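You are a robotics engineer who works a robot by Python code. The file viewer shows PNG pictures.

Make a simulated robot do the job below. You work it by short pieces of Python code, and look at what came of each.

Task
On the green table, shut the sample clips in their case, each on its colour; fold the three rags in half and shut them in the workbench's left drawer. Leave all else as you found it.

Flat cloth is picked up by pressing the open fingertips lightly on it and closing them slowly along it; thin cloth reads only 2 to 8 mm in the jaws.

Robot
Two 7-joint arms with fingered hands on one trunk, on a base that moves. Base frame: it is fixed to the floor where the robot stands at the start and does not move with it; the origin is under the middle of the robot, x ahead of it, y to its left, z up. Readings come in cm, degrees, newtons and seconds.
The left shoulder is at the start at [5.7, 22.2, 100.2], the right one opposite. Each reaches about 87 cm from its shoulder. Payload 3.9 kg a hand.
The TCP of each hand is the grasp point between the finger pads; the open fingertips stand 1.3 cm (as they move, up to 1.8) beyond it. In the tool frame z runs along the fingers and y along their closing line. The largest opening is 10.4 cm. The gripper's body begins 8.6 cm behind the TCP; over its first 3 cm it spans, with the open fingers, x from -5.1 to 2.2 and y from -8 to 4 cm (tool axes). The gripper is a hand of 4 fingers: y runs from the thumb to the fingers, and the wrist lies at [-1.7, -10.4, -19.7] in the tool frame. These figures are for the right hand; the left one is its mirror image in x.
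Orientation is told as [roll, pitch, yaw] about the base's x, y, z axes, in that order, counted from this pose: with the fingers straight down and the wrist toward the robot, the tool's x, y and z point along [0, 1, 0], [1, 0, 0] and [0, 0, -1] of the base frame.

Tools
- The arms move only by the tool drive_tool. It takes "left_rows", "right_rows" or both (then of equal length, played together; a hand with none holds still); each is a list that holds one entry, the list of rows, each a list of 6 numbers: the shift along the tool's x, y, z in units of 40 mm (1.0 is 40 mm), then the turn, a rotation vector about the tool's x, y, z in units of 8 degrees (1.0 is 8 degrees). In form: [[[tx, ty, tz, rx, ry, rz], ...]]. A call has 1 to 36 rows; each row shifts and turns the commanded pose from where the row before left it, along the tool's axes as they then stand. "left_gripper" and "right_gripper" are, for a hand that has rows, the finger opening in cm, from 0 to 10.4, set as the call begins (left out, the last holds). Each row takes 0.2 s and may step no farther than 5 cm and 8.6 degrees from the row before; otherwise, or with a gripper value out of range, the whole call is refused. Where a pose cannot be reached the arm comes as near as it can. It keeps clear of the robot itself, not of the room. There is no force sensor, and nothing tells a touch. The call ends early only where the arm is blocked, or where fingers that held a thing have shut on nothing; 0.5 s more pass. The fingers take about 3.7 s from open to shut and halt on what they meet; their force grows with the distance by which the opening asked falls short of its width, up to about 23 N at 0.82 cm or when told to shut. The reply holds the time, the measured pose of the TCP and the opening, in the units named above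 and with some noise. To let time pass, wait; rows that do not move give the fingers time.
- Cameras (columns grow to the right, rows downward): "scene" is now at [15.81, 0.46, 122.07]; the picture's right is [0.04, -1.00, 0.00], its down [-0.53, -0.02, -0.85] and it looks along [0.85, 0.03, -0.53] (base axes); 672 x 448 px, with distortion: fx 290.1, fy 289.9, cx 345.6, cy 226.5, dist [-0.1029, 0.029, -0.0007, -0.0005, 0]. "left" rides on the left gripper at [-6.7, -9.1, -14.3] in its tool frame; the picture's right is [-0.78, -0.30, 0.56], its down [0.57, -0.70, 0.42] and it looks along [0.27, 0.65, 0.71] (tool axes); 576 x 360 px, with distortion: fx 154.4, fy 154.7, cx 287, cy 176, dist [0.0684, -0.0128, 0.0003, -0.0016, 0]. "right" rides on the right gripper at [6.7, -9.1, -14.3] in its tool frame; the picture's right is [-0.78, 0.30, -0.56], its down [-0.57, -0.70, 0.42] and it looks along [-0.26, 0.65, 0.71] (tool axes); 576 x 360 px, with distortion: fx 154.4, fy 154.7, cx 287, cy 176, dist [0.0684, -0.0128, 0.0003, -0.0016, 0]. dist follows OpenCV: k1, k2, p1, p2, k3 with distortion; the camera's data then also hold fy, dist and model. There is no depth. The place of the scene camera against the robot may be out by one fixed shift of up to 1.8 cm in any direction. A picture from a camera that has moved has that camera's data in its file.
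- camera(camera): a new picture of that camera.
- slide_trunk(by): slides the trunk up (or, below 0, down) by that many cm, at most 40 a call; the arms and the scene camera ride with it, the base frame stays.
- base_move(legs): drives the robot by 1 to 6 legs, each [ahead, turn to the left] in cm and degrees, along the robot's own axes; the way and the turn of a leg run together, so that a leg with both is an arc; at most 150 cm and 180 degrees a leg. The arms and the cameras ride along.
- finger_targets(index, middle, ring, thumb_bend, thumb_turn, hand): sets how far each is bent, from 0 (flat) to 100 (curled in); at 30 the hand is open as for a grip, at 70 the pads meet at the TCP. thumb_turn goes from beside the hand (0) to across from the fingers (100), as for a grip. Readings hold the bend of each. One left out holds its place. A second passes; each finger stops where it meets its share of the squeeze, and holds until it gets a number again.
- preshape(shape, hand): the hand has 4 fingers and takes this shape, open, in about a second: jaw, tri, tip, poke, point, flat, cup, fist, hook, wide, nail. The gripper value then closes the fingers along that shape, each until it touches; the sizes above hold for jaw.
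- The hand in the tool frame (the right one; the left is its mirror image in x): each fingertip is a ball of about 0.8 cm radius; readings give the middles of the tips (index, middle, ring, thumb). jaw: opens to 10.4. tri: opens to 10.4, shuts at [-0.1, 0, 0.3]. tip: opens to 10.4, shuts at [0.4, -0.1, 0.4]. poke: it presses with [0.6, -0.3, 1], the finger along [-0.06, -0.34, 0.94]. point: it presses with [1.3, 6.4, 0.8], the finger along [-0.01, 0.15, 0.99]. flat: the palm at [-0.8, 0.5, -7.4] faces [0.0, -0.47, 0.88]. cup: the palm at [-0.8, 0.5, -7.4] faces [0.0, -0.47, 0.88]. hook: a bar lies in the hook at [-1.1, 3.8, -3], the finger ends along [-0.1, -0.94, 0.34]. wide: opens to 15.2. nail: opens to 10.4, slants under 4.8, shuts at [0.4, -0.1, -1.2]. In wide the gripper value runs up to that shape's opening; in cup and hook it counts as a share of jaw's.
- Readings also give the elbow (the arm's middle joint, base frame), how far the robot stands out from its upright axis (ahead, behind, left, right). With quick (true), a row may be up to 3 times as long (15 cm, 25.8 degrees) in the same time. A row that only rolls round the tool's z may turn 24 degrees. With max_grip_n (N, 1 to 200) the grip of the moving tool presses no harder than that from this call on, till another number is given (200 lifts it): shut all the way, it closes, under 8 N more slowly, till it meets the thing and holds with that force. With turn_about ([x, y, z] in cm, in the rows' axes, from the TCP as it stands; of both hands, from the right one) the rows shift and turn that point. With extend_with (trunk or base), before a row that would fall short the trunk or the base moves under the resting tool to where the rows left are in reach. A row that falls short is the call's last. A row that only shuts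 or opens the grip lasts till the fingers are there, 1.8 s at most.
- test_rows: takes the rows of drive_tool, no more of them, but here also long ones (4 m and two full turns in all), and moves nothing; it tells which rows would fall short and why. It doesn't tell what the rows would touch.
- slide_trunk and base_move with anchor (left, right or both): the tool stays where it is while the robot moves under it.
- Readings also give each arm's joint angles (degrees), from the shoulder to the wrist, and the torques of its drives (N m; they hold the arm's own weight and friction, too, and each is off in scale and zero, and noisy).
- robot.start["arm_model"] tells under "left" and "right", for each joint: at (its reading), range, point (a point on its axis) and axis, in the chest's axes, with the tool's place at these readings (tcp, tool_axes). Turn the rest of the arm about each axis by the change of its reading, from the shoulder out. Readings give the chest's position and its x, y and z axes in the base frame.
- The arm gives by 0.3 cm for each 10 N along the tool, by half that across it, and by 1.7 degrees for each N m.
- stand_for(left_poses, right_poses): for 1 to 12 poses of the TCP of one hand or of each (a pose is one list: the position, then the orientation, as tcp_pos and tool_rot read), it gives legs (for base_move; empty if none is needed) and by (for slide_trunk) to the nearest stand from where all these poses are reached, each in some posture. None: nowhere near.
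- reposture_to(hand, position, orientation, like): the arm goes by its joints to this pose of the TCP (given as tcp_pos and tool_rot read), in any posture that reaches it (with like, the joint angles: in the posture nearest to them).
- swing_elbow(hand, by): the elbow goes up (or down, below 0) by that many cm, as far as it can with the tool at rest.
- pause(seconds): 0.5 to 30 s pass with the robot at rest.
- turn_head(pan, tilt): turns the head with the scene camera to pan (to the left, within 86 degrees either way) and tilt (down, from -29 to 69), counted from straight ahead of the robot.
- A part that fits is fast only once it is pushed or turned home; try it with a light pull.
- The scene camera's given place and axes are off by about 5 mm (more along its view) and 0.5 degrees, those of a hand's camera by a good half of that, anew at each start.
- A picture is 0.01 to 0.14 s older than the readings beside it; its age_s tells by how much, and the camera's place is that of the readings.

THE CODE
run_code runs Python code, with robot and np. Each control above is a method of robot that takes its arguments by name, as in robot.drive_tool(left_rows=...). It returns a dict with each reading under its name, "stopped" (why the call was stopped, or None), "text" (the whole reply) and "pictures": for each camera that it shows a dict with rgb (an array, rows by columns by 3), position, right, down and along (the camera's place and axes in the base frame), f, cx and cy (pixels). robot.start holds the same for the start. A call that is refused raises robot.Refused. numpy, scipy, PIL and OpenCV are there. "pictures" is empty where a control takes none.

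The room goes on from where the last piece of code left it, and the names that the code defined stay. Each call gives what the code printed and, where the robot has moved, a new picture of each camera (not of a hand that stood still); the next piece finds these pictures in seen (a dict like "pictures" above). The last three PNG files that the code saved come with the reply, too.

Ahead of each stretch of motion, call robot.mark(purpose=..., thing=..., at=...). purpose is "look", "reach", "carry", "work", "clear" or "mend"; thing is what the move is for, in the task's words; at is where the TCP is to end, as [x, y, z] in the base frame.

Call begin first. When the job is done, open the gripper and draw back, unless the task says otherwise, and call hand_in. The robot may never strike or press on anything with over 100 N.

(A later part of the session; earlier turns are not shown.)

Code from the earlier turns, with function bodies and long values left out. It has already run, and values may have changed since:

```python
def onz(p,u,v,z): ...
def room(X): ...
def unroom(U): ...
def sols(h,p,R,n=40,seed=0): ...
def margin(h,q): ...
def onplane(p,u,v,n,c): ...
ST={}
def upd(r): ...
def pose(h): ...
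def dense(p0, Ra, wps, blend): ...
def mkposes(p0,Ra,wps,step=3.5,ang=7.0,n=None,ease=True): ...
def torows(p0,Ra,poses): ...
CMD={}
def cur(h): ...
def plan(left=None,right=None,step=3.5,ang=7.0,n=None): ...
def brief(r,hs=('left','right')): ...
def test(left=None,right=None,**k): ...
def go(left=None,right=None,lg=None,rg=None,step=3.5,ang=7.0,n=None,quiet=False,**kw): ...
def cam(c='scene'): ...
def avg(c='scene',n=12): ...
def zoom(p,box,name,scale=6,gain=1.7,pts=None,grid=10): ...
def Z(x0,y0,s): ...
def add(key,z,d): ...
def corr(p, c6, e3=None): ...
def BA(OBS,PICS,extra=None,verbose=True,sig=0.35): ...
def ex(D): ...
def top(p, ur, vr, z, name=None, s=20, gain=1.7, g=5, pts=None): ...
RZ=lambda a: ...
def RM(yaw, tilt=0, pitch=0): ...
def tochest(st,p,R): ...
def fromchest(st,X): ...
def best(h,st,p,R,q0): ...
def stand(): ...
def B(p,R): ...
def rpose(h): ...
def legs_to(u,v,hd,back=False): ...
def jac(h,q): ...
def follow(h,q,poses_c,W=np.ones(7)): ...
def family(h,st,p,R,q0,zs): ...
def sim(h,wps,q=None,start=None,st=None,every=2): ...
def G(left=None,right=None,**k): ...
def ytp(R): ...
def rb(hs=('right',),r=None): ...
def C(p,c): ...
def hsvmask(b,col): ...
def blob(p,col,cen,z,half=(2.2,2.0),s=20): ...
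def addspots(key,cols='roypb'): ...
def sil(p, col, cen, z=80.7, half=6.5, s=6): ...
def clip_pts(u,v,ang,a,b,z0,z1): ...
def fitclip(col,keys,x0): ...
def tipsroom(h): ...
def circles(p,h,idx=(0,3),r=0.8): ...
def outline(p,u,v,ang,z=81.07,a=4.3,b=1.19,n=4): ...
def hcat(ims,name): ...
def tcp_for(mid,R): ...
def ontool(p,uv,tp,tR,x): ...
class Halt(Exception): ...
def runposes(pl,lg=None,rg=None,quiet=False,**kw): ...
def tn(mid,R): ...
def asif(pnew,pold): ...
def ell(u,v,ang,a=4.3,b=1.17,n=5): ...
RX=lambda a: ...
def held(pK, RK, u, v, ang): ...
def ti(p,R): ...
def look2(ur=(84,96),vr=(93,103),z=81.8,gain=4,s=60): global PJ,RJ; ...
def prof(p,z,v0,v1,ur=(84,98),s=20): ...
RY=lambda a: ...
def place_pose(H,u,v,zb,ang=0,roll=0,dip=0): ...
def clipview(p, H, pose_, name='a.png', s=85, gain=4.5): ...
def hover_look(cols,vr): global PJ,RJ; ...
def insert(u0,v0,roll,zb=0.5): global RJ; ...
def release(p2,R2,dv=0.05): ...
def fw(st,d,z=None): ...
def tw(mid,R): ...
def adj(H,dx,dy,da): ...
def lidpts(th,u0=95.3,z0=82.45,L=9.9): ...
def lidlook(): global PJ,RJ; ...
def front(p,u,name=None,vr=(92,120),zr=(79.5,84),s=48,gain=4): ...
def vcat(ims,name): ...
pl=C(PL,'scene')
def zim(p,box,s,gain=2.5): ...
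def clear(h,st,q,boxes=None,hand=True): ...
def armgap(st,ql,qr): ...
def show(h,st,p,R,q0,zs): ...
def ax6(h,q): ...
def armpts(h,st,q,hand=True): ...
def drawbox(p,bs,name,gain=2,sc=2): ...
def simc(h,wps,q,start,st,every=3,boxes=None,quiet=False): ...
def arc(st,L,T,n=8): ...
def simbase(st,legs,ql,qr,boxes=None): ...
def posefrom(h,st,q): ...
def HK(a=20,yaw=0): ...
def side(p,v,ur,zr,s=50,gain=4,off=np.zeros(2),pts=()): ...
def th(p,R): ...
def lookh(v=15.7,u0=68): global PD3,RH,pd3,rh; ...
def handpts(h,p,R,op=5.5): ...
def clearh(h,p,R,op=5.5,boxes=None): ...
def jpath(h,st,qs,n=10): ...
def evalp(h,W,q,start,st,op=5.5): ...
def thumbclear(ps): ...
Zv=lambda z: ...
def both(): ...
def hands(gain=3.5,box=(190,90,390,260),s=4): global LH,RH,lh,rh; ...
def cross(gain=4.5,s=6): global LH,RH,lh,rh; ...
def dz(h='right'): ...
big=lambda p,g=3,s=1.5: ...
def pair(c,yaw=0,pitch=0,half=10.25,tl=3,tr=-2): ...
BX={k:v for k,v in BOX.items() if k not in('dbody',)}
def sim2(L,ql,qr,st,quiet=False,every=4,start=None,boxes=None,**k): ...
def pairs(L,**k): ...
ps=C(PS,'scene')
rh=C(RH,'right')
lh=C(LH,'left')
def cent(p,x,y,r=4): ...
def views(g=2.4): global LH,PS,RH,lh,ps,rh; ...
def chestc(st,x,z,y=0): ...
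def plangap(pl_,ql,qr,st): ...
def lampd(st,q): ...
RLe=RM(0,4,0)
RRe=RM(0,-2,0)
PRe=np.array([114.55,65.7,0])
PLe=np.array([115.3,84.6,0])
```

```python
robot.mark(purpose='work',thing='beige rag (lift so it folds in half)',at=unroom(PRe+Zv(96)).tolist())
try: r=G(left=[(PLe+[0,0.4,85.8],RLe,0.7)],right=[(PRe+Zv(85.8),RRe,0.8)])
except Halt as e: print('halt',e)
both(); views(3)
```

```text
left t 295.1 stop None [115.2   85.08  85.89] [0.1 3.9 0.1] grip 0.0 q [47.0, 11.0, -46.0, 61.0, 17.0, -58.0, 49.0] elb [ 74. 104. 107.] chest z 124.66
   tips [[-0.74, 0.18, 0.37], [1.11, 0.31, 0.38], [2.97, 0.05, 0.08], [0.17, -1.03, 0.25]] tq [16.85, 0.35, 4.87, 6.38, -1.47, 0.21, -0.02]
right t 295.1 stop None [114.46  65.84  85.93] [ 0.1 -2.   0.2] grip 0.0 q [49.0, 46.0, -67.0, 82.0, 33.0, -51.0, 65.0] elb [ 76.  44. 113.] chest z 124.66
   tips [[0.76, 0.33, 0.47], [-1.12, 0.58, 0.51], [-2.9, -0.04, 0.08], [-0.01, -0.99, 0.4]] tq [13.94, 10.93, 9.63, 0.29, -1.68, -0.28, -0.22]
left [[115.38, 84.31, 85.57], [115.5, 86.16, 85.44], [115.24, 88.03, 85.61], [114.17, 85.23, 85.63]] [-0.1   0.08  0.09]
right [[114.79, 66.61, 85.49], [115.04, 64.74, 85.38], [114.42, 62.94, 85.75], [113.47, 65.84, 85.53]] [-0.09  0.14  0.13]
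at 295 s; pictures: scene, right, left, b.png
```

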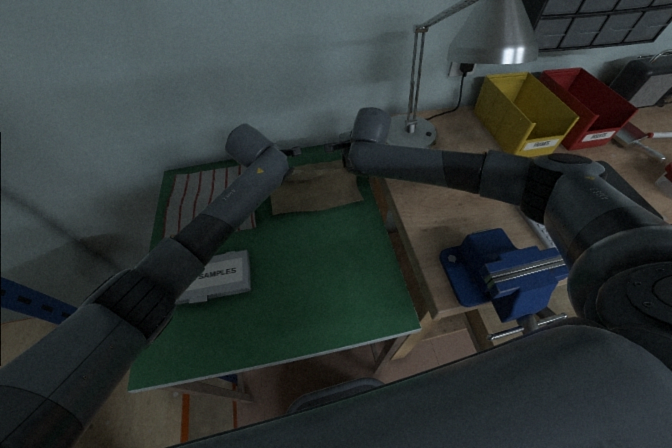

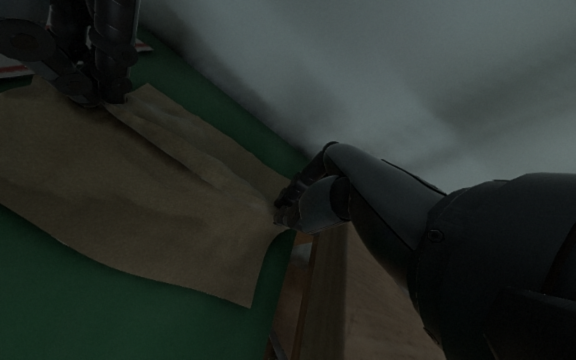

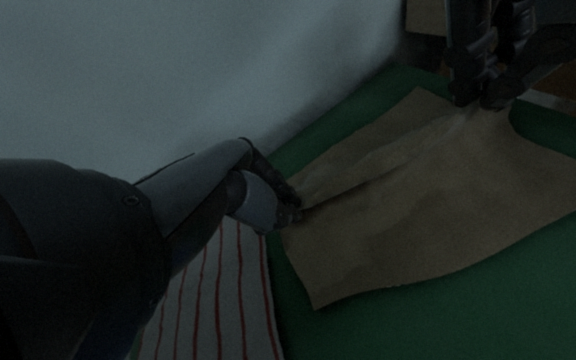

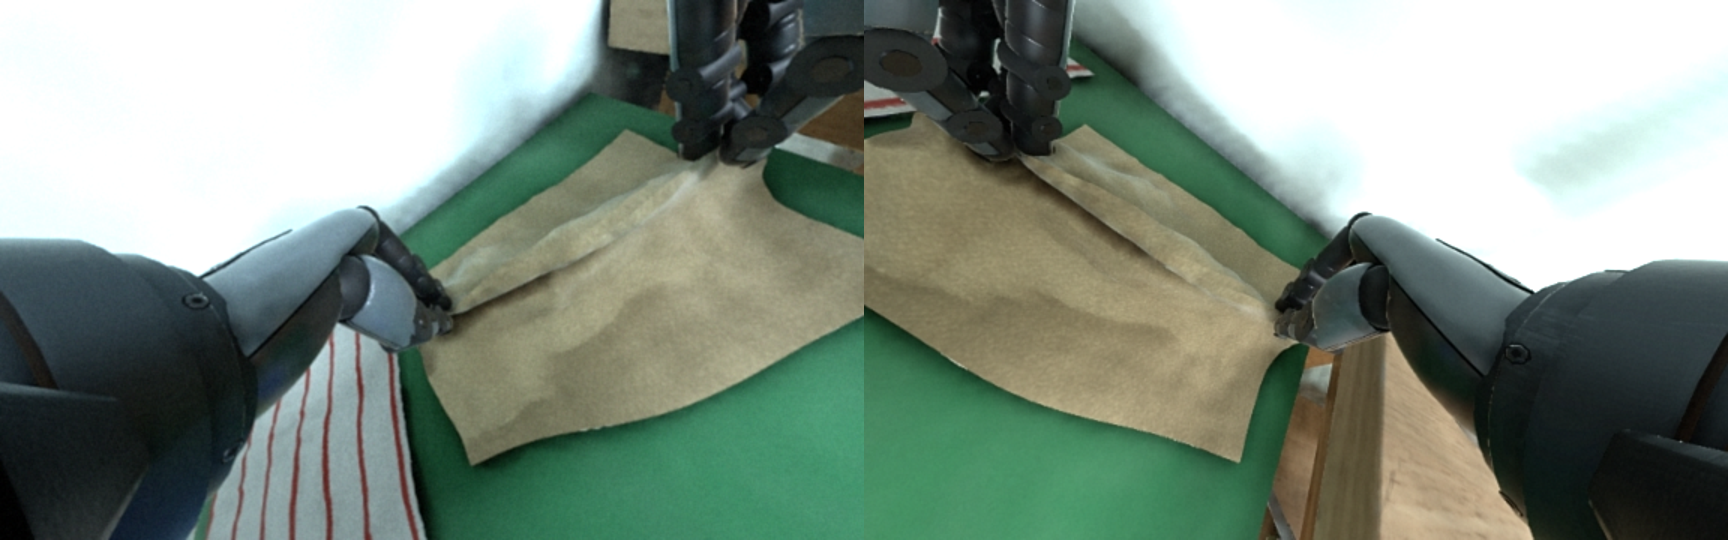

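```python
st=stand(); ql=np.array(ST['left_joint angles']); qr=np.array(ST['right_joint angles'])
HB=9.8
LIFT=[((114.5,75.7,96),-1,4,dict(tl=5,step=1.8)),(chestc(st,58,115.5,-1),st[2],30,dict(tl=5,step=3))]
ql1,qr1=sim2(LIFT,ql,qr,st,every=3,half=HB,boxes={k:v for k,v in BX.items() if k!='table'})
sD=simbase(st,[[-20,0],[0,-46]],ql1,qr1,BX); print(posefrom('left',sD,ql1)[0],posefrom('right',sD,qr1)[0])
LAY1=[((57,33,115),-28,28,dict(tl=10)),((49,27.2,102),-12,15,dict(tl=12)),((47.5,27.0,90),0,0,dict(tl=10))]
a,b=sim2(LAY1+[((57,27,76),0,-3,dict(tl=3))],ql1,qr1,sD,half=HB)
```

```text
[115.  85.  91.] [ 46.  14. -43.  71.  17. -64.  49.] e0.0 m37 elb [ 74. 106. 107.] wr [104.  89. 110.] (10.5, 'post', 4)
[115.  85.  96.] [ 47.  17. -41.  78.  18. -69.  48.] e0.0 m40 elb [ 74. 107. 107.] wr [103.  89. 115.] (9.3, 'post', 4)
[110.  88. 102.] [ 40.  23. -39. 100.  10. -76.  53.] e0.0 m39 elb [ 71. 111. 106.] wr [ 96.  91. 119.] (6.7, 'post', 4)
[106.  90. 109.] [ 35.  28. -37. 116.   3. -82.  55.] e0.0 m28 elb [ 69. 114. 105.] wr [ 89.  92. 123.] (6.0, 'post', 4)
[102.  92. 116.] [ 32.  32. -34. 130.  -3. -87.  56.] e0.0 m14 elb [ 68. 116. 105.] wr [ 83.  94. 127.] (5.9, 'sh1', 4)
rows 15 worst (5.9, 'sh1', 4, 14) margin 14
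[114.  66.  91.] [ 50.  51. -64.  90.  34. -55.  67.] e0.0 m54 elb [ 76.  42. 115.] wr [103.  64. 110.] (6.8, 'vise', 5)
[114.  66.  96.] [ 52.  54. -62.  96.  36. -60.  67.] e0.0 m48 elb [ 76.  41. 117.] wr [103.  64. 115.] (4.3, 'lamp', 7)
[110.  68. 103.] [ 50.  61. -59. 114.  25. -66.  76.] e0.0 m30 elb [ 74.  38. 118.] wr [ 95.  66. 120.] (6.2, 'lamp', 7)
[106.  71. 111.] [ 50.  65. -56. 128.  18. -73.  82.] e0.0 m16 elb [ 73.  37. 119.] wr [ 88.  68. 124.] (9.4, 'lamp', 7)
[103.  73. 116.] [ 52.  65. -55. 135.  14. -79.  84.] e0.0 m9 elb [ 73.  37. 120.] wr [ 84.  70. 127.] (11.6, 'lamp', 7)
rows 14 worst (4.3, 'lamp', 7, 5) margin 9
gap 2.2 L (5.9, 'sh1', 4, 14) 14 0.0 (12.6, 'wall', 7) R (4.3, 'lamp', 7, 5) 9 0.0 (3.5, 'bench', 1)
[24.4, 79.0, 3.3, 124.7] L (6.0, 'sh1', 4) R (13.4, 'vise', 4)
[24.4, 79.0, -42.7, 124.7] L (8.2, 'sh1', 4) R (17.0, 'lamp', 14)
[ 73.03  46.18 115.5 ] [ 59.74  31.77 115.5 ]
[ 62.  42. 115.] [  44.   12.  -52.  119.  -21. -110.   73.] e0.0 m5 elb [ 62.  76. 105.] wr [ 47.  54. 127.] (14.5, 'vise', 5)
[ 53.  38. 105.] [  36.   -6.  -60.   99.  -30. -113.   88.] e0.0 m2 elb [ 52.  73. 102.] wr [ 39.  47. 119.] (13.8, 'vbar', 5)
[48. 37. 93.] [  28.  -15.  -61.   83.  -26. -109.  104.] e0.0 m6 elb [ 47.  74. 101.] wr [ 37.  43. 111.] (10.3, 'vbar', 14)
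[53. 37. 82.] [ 27. -12. -57.  68. -19. -96. 107.] e0.0 m11 elb [ 48.  75. 100.] wr [ 43.  40. 101.] (3.7, 'vbar', 14)
[57. 37. 76.] [ 30. -12. -55.  56. -15. -87. 107.] e0.0 m11 elb [ 49.  74. 101.] wr [48. 40. 96.] (1.4, 'vbar', 14)
rows 18 worst (1.4, 'vbar', 14, 17) margin 2
[ 51.  23. 112.] [ 31. 100. -42. 132.  30. -27.  72.] e0.0 m12 elb [ -0.  33. 130.] wr [ 34.  29. 126.] (25.9, 'vise', 14)
[ 47.  18. 102.] [ 47.  98. -64. 119.  85. -17.   9.] e0.0 m25 elb [  1.  32. 130.] wr [ 32.  19. 118.] (23.4, 'dfront', 14)
[48. 17. 90.] [ 49.  79. -68. 100.  98. -34. -18.] e0.0 m44 elb [  8.  29. 123.] wr [ 37.  15. 110.] (12.5, 'dfront', 14)
[55. 17. 79.] [ 51.  53. -72.  72.  93. -33. -23.] e0.0 m70 elb [ 18.  30. 115.] wr [45. 15. 99.] (8.3, 'dfront', 13)
[57. 17. 76.] [ 51.  45. -72.  61.  95. -33. -28.] e0.0 m59 elb [ 21.  31. 113.] wr [48. 15. 96.] (7.9, 'dfront', 12)
rows 17 worst (7.9, 'dfront', 12, 16) margin 7
gap 3.9 L (1.4, 'vbar', 14, 17) 2 0.0 (1.3, 'vbar', 7) R (7.9, 'dfront', 12, 16) 7 0.0 (6.3, 'dfront', 6)
at 295 s; pictures: none, as the robot has not moved
```

```python
LIFT=[((114.2,76.0,96),-1,4,dict(tl=6,step=1.8)),(chestc(st,59.5,115.5,-1),st[2],30,dict(tl=6,step=3))]
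WL,WR=pairs(LIFT,half=HB)
r=G(left=WL,right=WR)
views(3)
```

```text
left t 298.4 stop None [103.05  92.43 115.65] [ 3.4  6.  30. ] grip 0.0 q [34.0, 32.0, -34.0, 127.0, -1.0, -85.0, 57.0] elb [ 68. 116. 105.] chest z 124.59
   tips [[-0.74, 0.18, 0.37], [1.08, 0.37, 0.37], [2.97, 0.05, 0.08], [0.17, -1.03, 0.25]] tq [12.79, 1.65, 6.81, 4.91, -1.93, -0.05, -0.01]
right t 298.4 stop None [104.09  72.95 115.7 ] [ 3.5 -2.2 30.3] grip 0.0 q [53.0, 65.0, -56.0, 132.0, 14.0, -77.0, 84.0] elb [ 74.  38. 120.] chest z 124.59
   tips [[0.76, 0.33, 0.47], [-1.14, 0.49, 0.45], [-2.9, -0.04, 0.08], [-0.01, -0.99, 0.4]] tq [10.13, 9.25, 10.0, -1.12, -1.89, -0.98, -0.28]
at 299 s; pictures: scene, right, left, b.png
```

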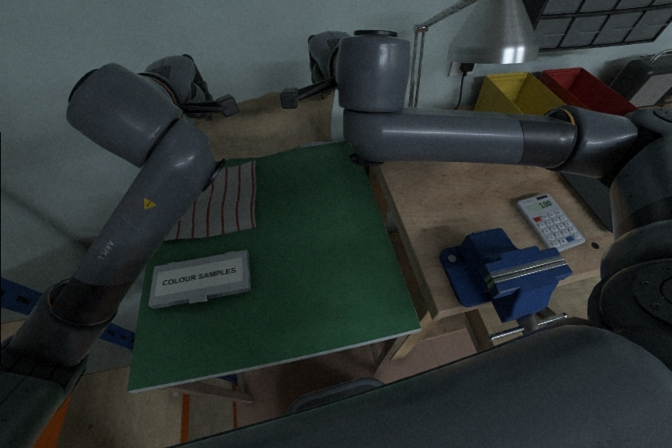

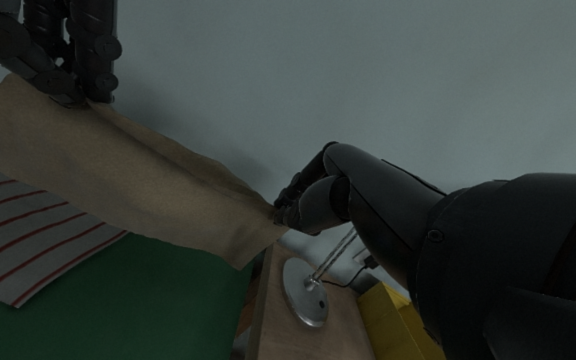

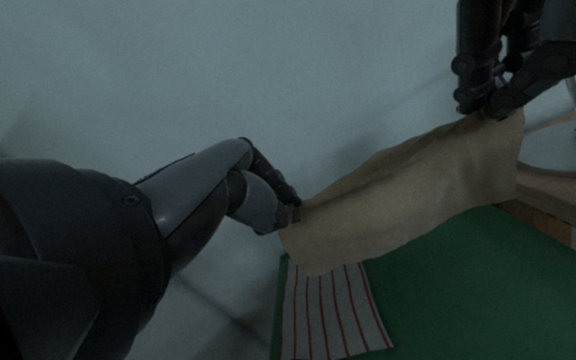

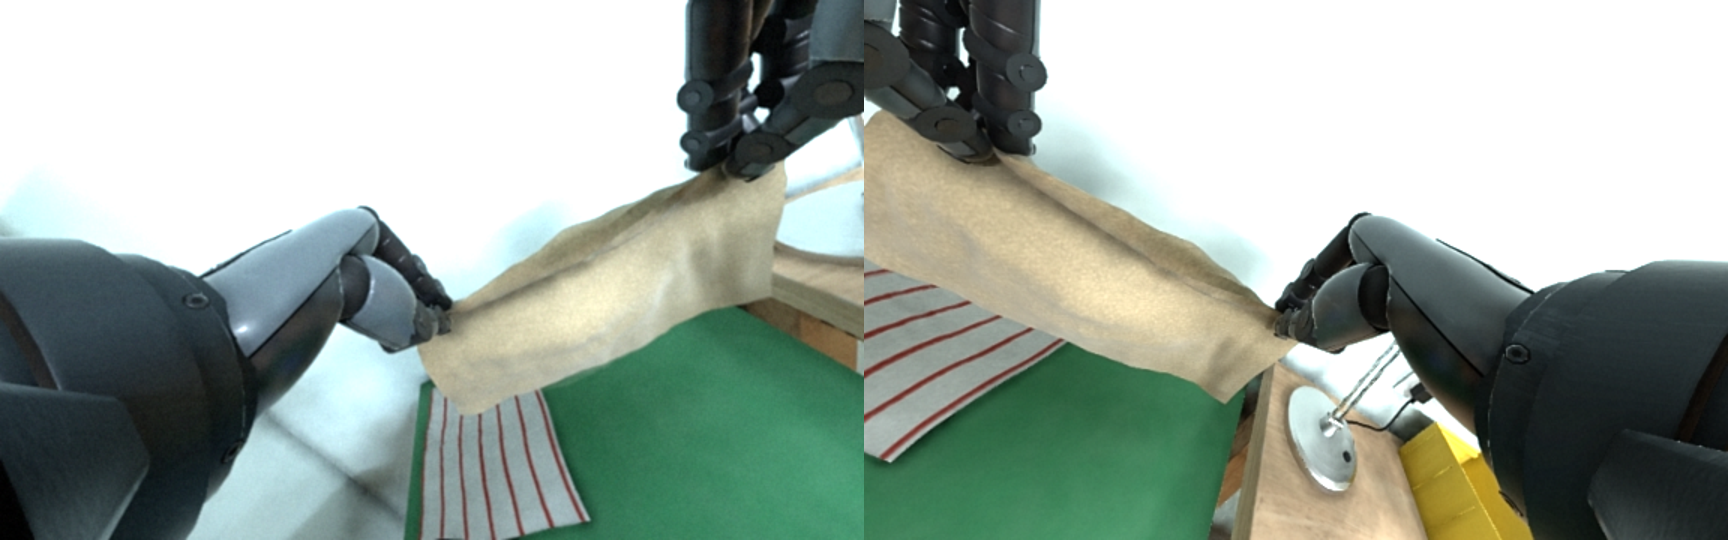

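```python
print([room(onz(pl,x/2,y/2,94.5)).round(0) for x,y in ((355,315),(522,290))])
st=stand(); ql=np.array(ST['left_joint angles']); qr=np.array(ST['right_joint angles'])
legs=[[-20,-10],[0,-36]]
sD=simbase(st,legs,ql,qr,BX)
robot.mark(purpose='carry',thing='folded beige rag',at=unroom(posefrom('right',sD,qr)[0]).tolist())
r=upd(robot.base_move(legs=legs)); CMD.clear(); print(r['stopped'],stand()); rb(('left','right'))
LAY1=[((57,33,115),-28,28,dict(tl=10)),((49,27.2,102),-12,15,dict(tl=12)),((48,26.6,90),0,0,dict(tl=10))]
WL,WR=pairs(LAY1+[((57,26.6,77),0,-3,dict(tl=3))],half=HB)
test(left=[B(w[0],w[1]) for w in WL],right=[B(w[0],w[1]) for w in WR])
views(2.4)
```

```text
[array([ 11., 141.,  94.]), array([ 47., 143.,  94.])]
[24.4, 80.8, -6.7, 124.6] L (6.6, 'sh1', 4) R (11.1, 'lamp', 14)
[24.4, 80.8, -42.7, 124.6] L (10.4, 'sh1', 4) R (16.7, 'lamp', 14)
None (np.float64(24.326978692565206), np.float64(80.70324843332813), np.float64(-42.51167482986729), np.float64(124.6))
left t 302.4 stop None [ 73.99  47.08 115.68] [-42.5   6.   30.1] grip 0.0 q [34.0, 32.0, -34.0, 127.0, -1.0, -85.0, 57.0] elb [ 67.  89. 105.] chest z 124.6
   tips [[-0.74, 0.18, 0.37], [1.08, 0.37, 0.37], [2.97, 0.05, 0.08], [0.19, -1.11, 0.31]] tq [11.94, 2.01, 6.57, 5.31, -1.88, -0.01, -0.05]
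right t 302.4 stop None [ 60.79  32.8  115.62] [-42.8  -2.2  30.2] grip 0.0 q [54.0, 65.0, -56.0, 132.0, 14.0, -78.0, 84.0] elb [ 14.  30. 120.] chest z 124.6
   tips [[0.76, 0.33, 0.47], [-1.14, 0.49, 0.45], [-2.9, -0.04, 0.08], [-0.01, -0.99, 0.4]] tq [10.26, 9.48, 10.25, -0.58, -1.87, -0.89, -0.25]
18 rows: every row is in reach
left fingertips at the last pose, as now bent (base frame): [[44.5, 50.6, 76.7], [44.1, 52.4, 76.6], [43.3, 54.0, 76.8], [43.0, 51.1, 76.8]]
right fingertips at the last pose, as now bent (base frame): [[50.0, 33.3, 76.5], [50.6, 31.6, 76.5], [50.7, 29.7, 76.8], [48.9, 32.2, 76.7]]
at 303 s; pictures: scene, right, left, b.png
```

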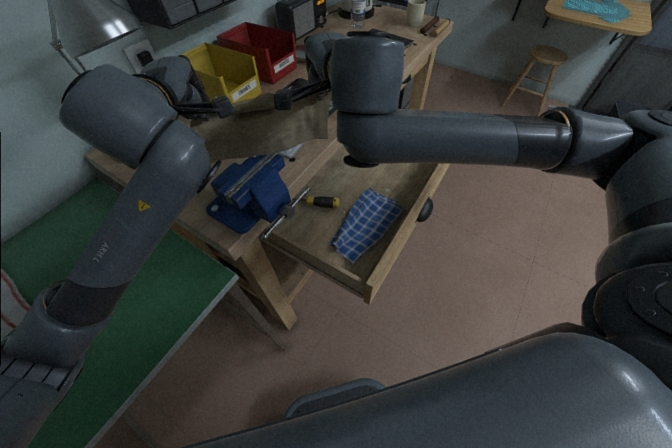

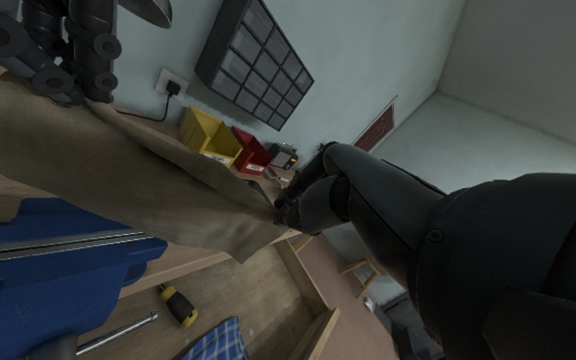

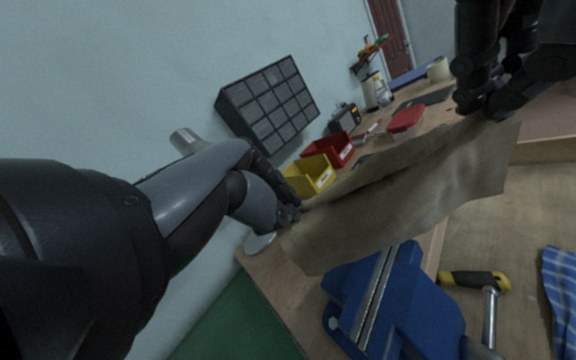

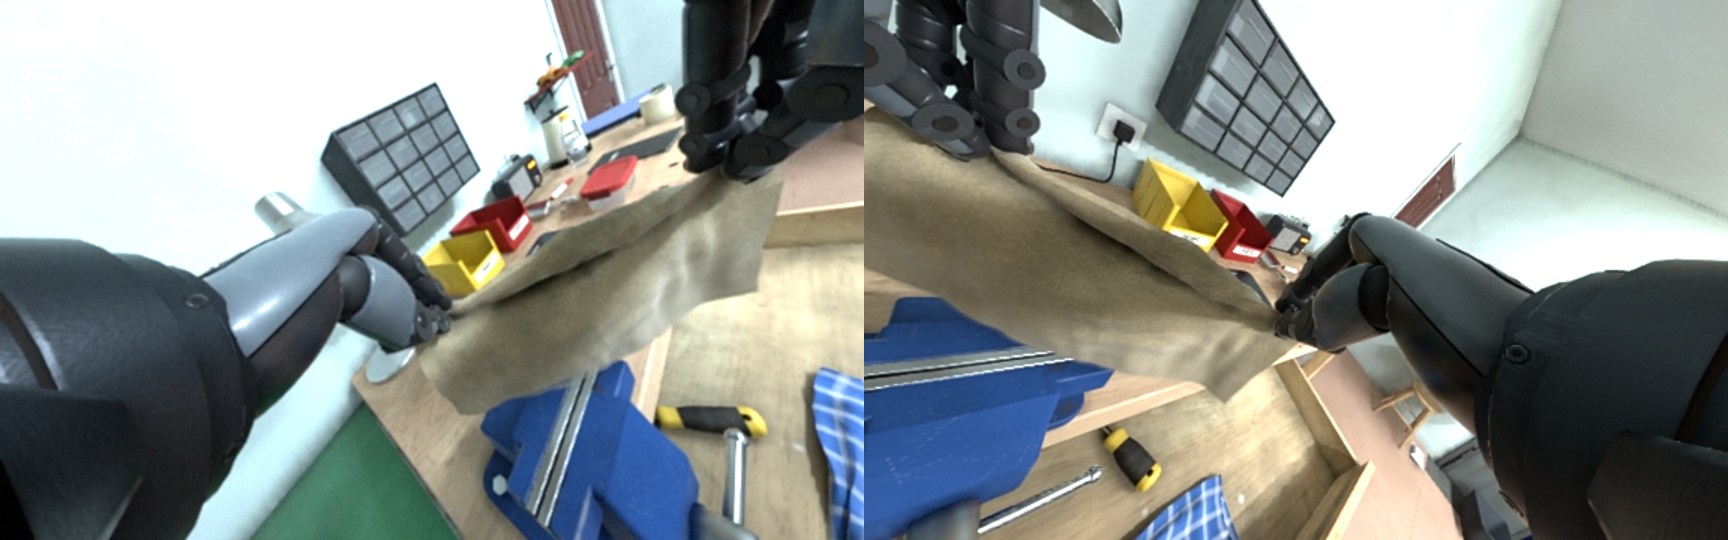

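```python
robot.mark(purpose='carry',thing='folded beige rag',at=unroom([58,16.6,77]).tolist())
LAY1=[((57,33,115),-28,28,dict(tl=10)),((49,27.0,102),-12,15,dict(tl=12)),((47,26.3,88.5),0,0,dict(tl=10))]
WL,WR=pairs(LAY1,half=HB)
r=G(left=WL,right=WR,step=3)
views(2.6); zoom(ps,(280,140,470,310),'a.png',scale=5,gain=2.4,grid=20)
```

```text
left t 306.4 stop None [46.95 35.95 88.6 ] [-0.  10.2  0.6] grip 0.0 q [53.0, -6.0, -79.0, 79.0, 15.0, -108.0, 133.0] elb [ 55.  71. 107.] chest z 124.52
   tips [[-0.74, 0.18, 0.37], [1.08, 0.37, 0.37], [2.97, 0.05, 0.08], [0.06, -1.0, 0.26]] tq [10.85, -4.77, 4.87, 6.58, -0.91, -1.05, -0.06]
right t 306.4 stop None [47.03 16.69 88.38] [ 0.1 -2.3  0.1] grip 0.0 q [49.0, 76.0, -67.0, 93.0, 103.0, -35.0, -26.0] elb [  9.  31. 122.] chest z 124.52
   tips [[0.74, 0.43, 0.53], [-1.1, 0.59, 0.47], [-2.9, -0.04, 0.08], [-0.14, -0.92, 0.42]] tq [12.28, 16.62, 10.97, -2.15, -1.65, 1.14, -0.29]
at 307 s; pictures: scene, right, left, b.png, a.png
```

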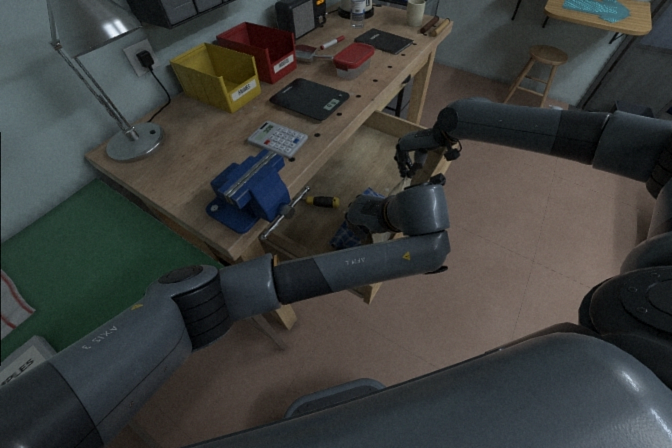

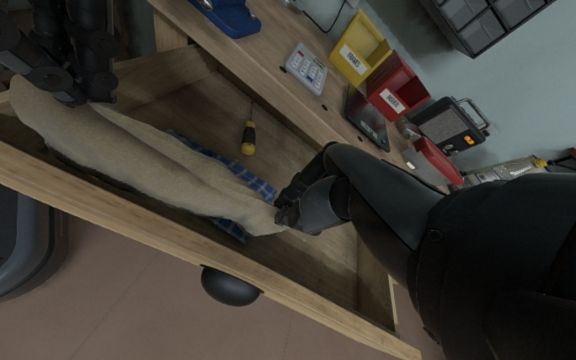

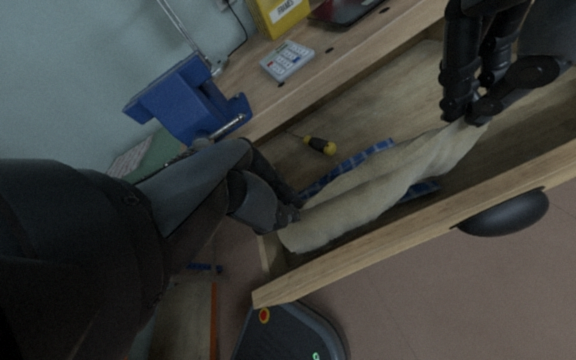

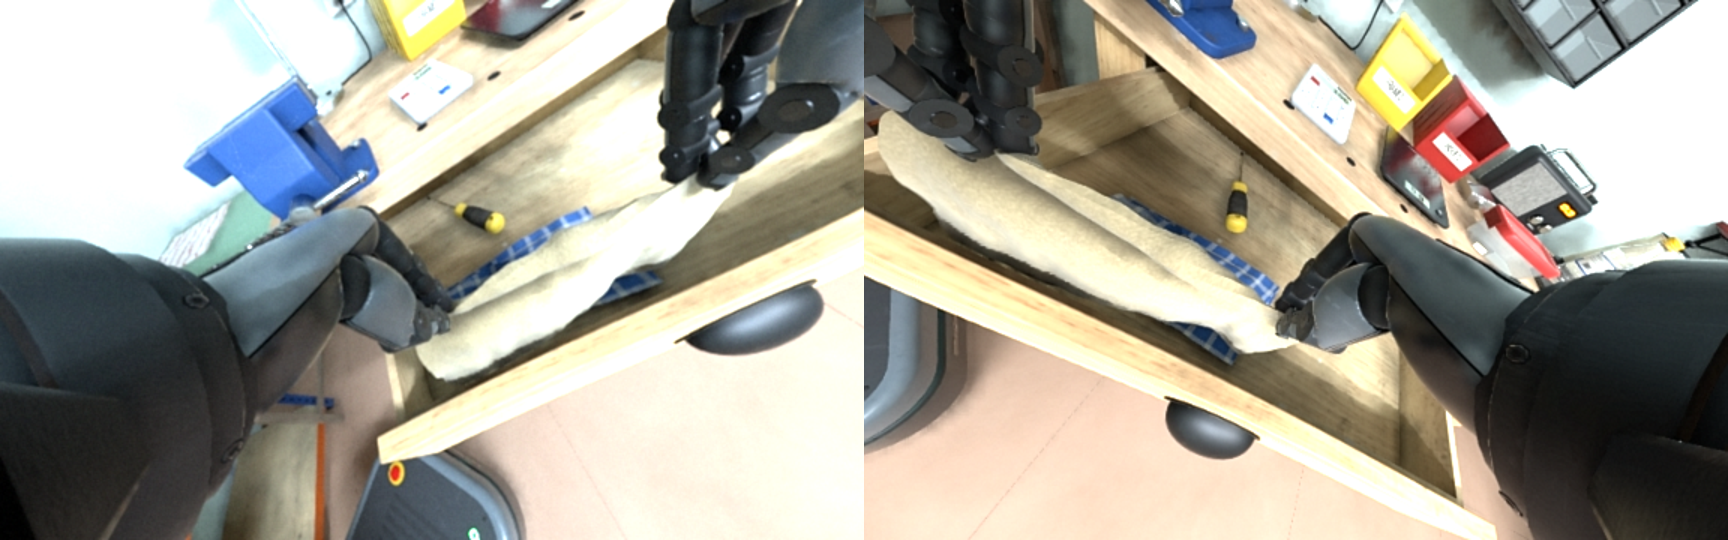

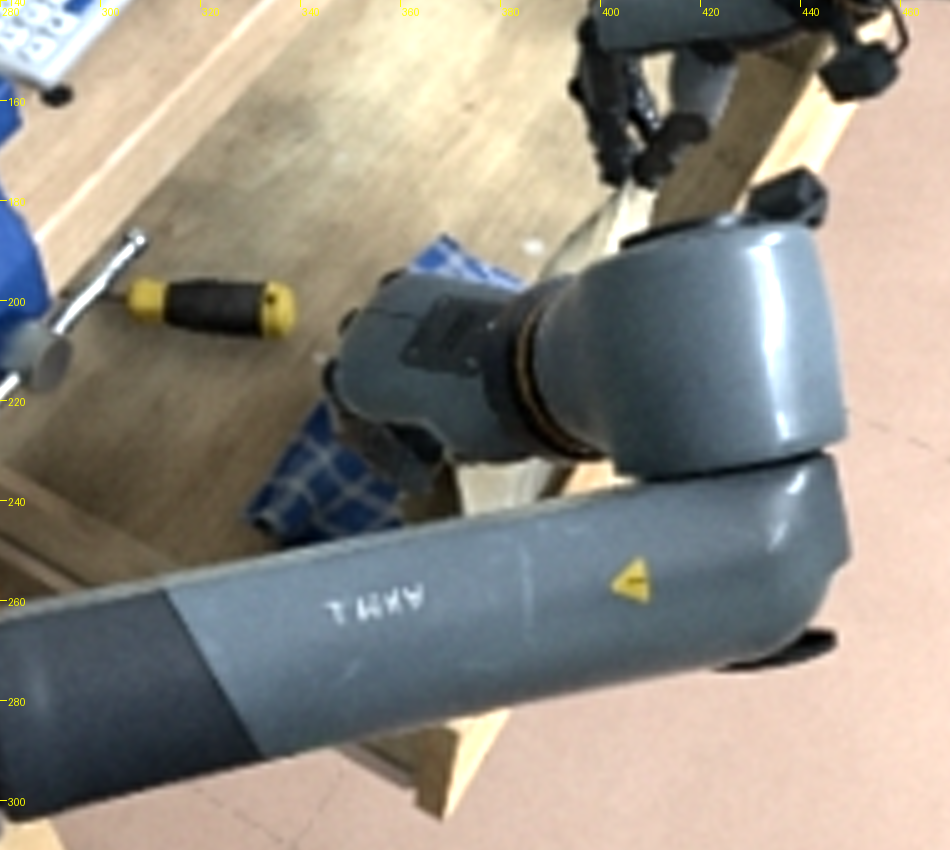

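```python
VC=26.3
LAY2=[((46.3,VC,85.2),0,0,dict(tl=9,step=1.2)),((48.8,VC,82.9),0,0,dict(tl=8,step=1.0)),((52.5,VC,80.2),0,0,dict(tl=6,step=1.2)),((57.8,VC,77.2),0,-2,dict(tl=4,step=1.2))]
WL,WR=pairs(LAY2,half=HB)
try: r=G(left=WL,right=WR)
except Halt as e: print('halt',e)
both(); views(3.0)
hcat([top(x,(40,66),(8,46),74.5,'a.png',s=21,gain=3.0) for x in (lh,rh)],'a.png')
```

```text
left t 311.1 stop None [57.8  35.92 77.41] [ 0.1  4.5 -1.7] grip 0.0 q [61.0, 0.0, -93.0, 61.0, 34.0, -84.0, 133.0] elb [ 58.  70. 110.] chest z 124.67
   tips [[-0.74, 0.18, 0.37], [1.08, 0.37, 0.37], [2.97, 0.05, 0.08], [0.06, -1.0, 0.26]] tq [12.48, -0.94, 4.53, 3.4, -0.37, -1.35, -0.2]
right t 311.1 stop None [57.92 16.74 77.17] [ 0.4 -2.1 -1.8] grip 0.0 q [53.0, 42.0, -68.0, 53.0, 101.0, -37.0, -37.0] elb [ 23.  33. 113.] chest z 124.67
   tips [[0.74, 0.43, 0.53], [-1.1, 0.59, 0.47], [-2.9, -0.04, 0.08], [-0.14, -0.92, 0.42]] tq [16.25, 15.85, 7.91, -1.72, -1.88, 1.48, -0.37]
left [[57.97, 35.15, 77.09], [58.15, 36.96, 76.95], [57.84, 38.87, 77.1], [56.79, 35.96, 77.18]] [-0.   -0.18  0.21]
right [[58.33, 17.5, 76.65], [58.51, 15.66, 76.64], [57.9, 13.85, 76.99], [56.99, 16.61, 76.77]] [ 0.12  0.24 -0.03]
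at 311 s; pictures: scene, right, left, b.png, a.png
```

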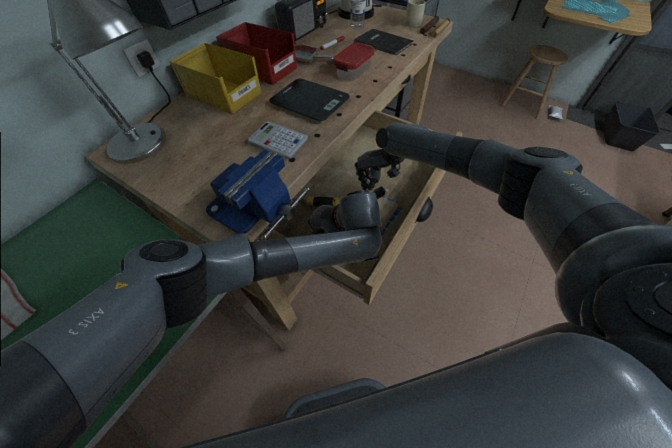

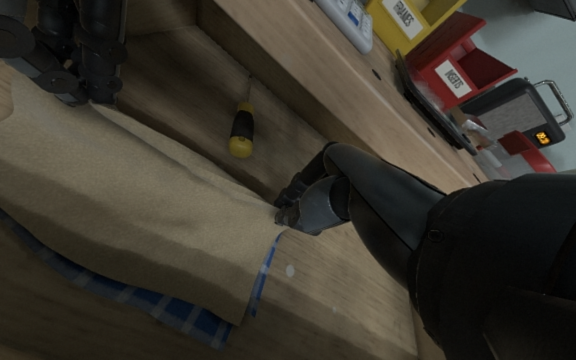

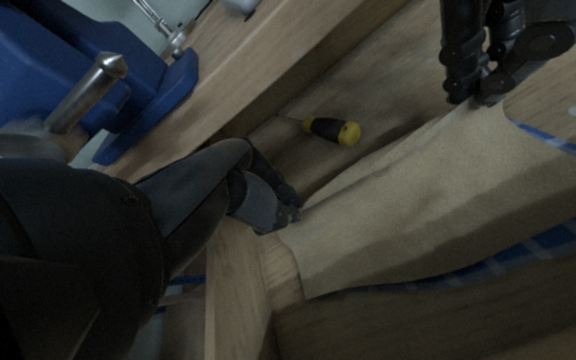

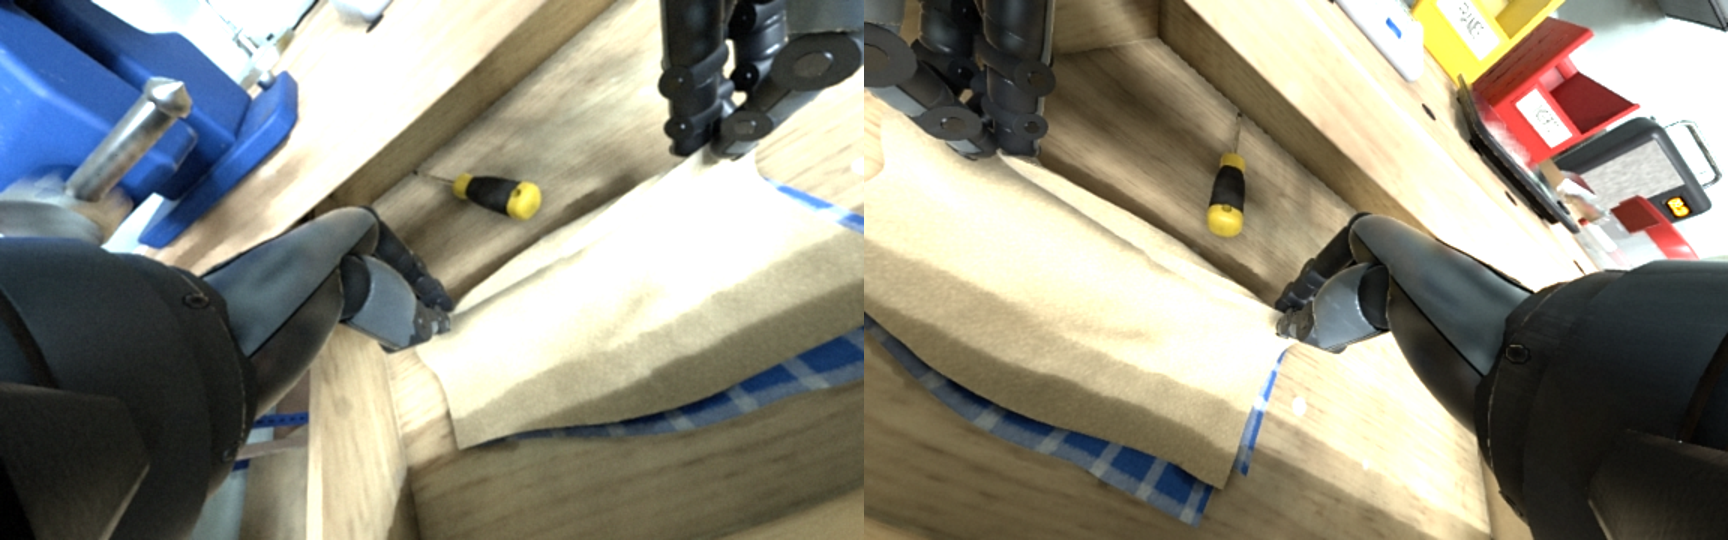

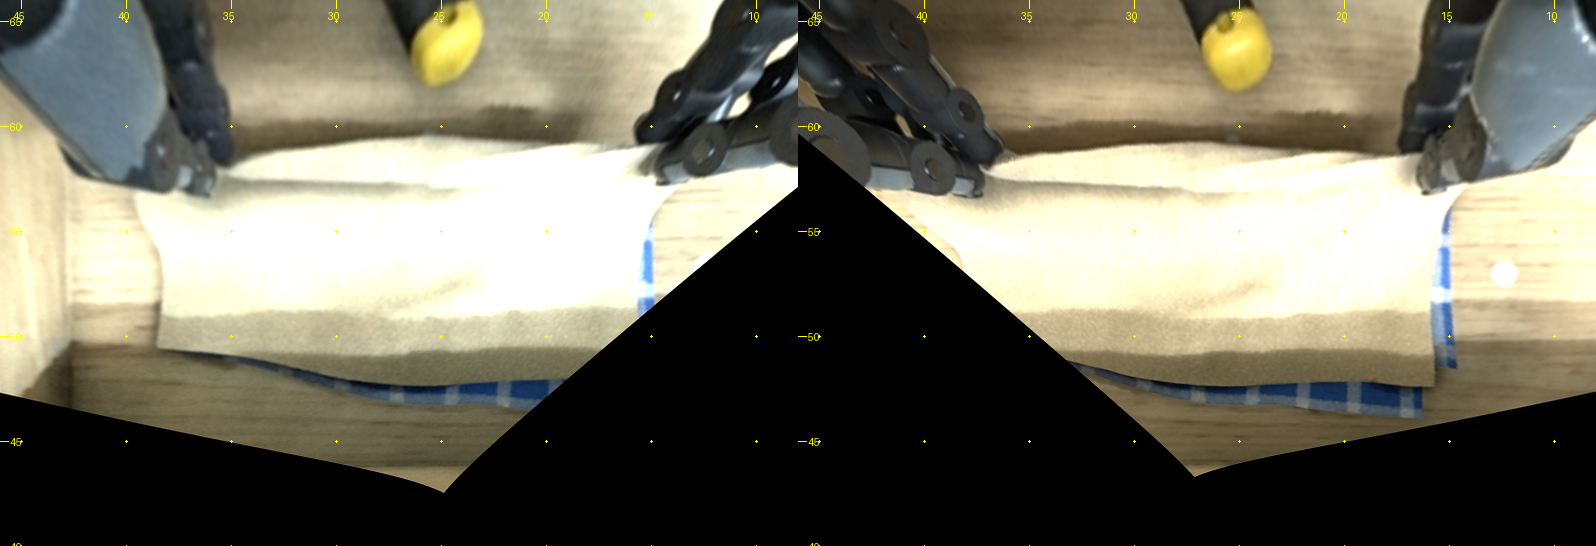

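```python
robot.mark(purpose='clear',thing='folded beige rag',at=unroom([54,16,83]).tolist())
WL,WR=pairs([((58.0,VC,76.6),0,-2,dict(tl=4,step=0.4))],half=HB)
r=G(left=WL,right=WR,lg=4.2,rg=4.2,n=6)
both(); views(2.4)
hcat([top(x,(40,66),(8,46),74.5,'a.png',s=21,gain=2.3) for x in (lh,rh)],'a.png')
```

```text
left t 312.5 stop None [57.92 36.12 76.69] [ 0.   4.2 -2. ] grip 4.19 q [60.0, 0.0, -93.0, 60.0, 34.0, -83.0, 133.0] elb [ 58.  70. 110.] chest z 124.67
   tips [[-0.86, 2.87, 0.39], [1.08, 2.8, 0.4], [3.15, 2.92, 0.03], [-0.03, -2.94, 0.39]] tq [13.95, -2.48, 5.43, 3.04, -1.35, -0.31, 0.1]
right t 312.5 stop None [58.04 16.49 76.67] [ 0.1 -1.9 -1.7] grip 4.24 q [53.0, 40.0, -67.0, 51.0, 101.0, -37.0, -38.0] elb [ 24.  34. 113.] chest z 124.67
   tips [[0.9, 2.93, 0.39], [-1.11, 2.94, 0.36], [-3.24, 2.84, -0.01], [0.1, -3.04, 0.16]] tq [15.32, 10.23, 7.4, 0.15, -0.64, 0.38, -0.13]
left [[60.78, 35.23, 76.26], [60.71, 37.16, 76.11], [60.84, 39.25, 76.33], [54.97, 36.07, 76.41]] [-0.08  0.02  0.09]
right [[60.95, 17.41, 76.22], [60.97, 15.4, 76.19], [60.88, 13.26, 76.49], [54.99, 16.58, 76.6]] [ 0.04 -0.01  0.07]
at 313 s; pictures: scene, right, left, b.png, a.png
```

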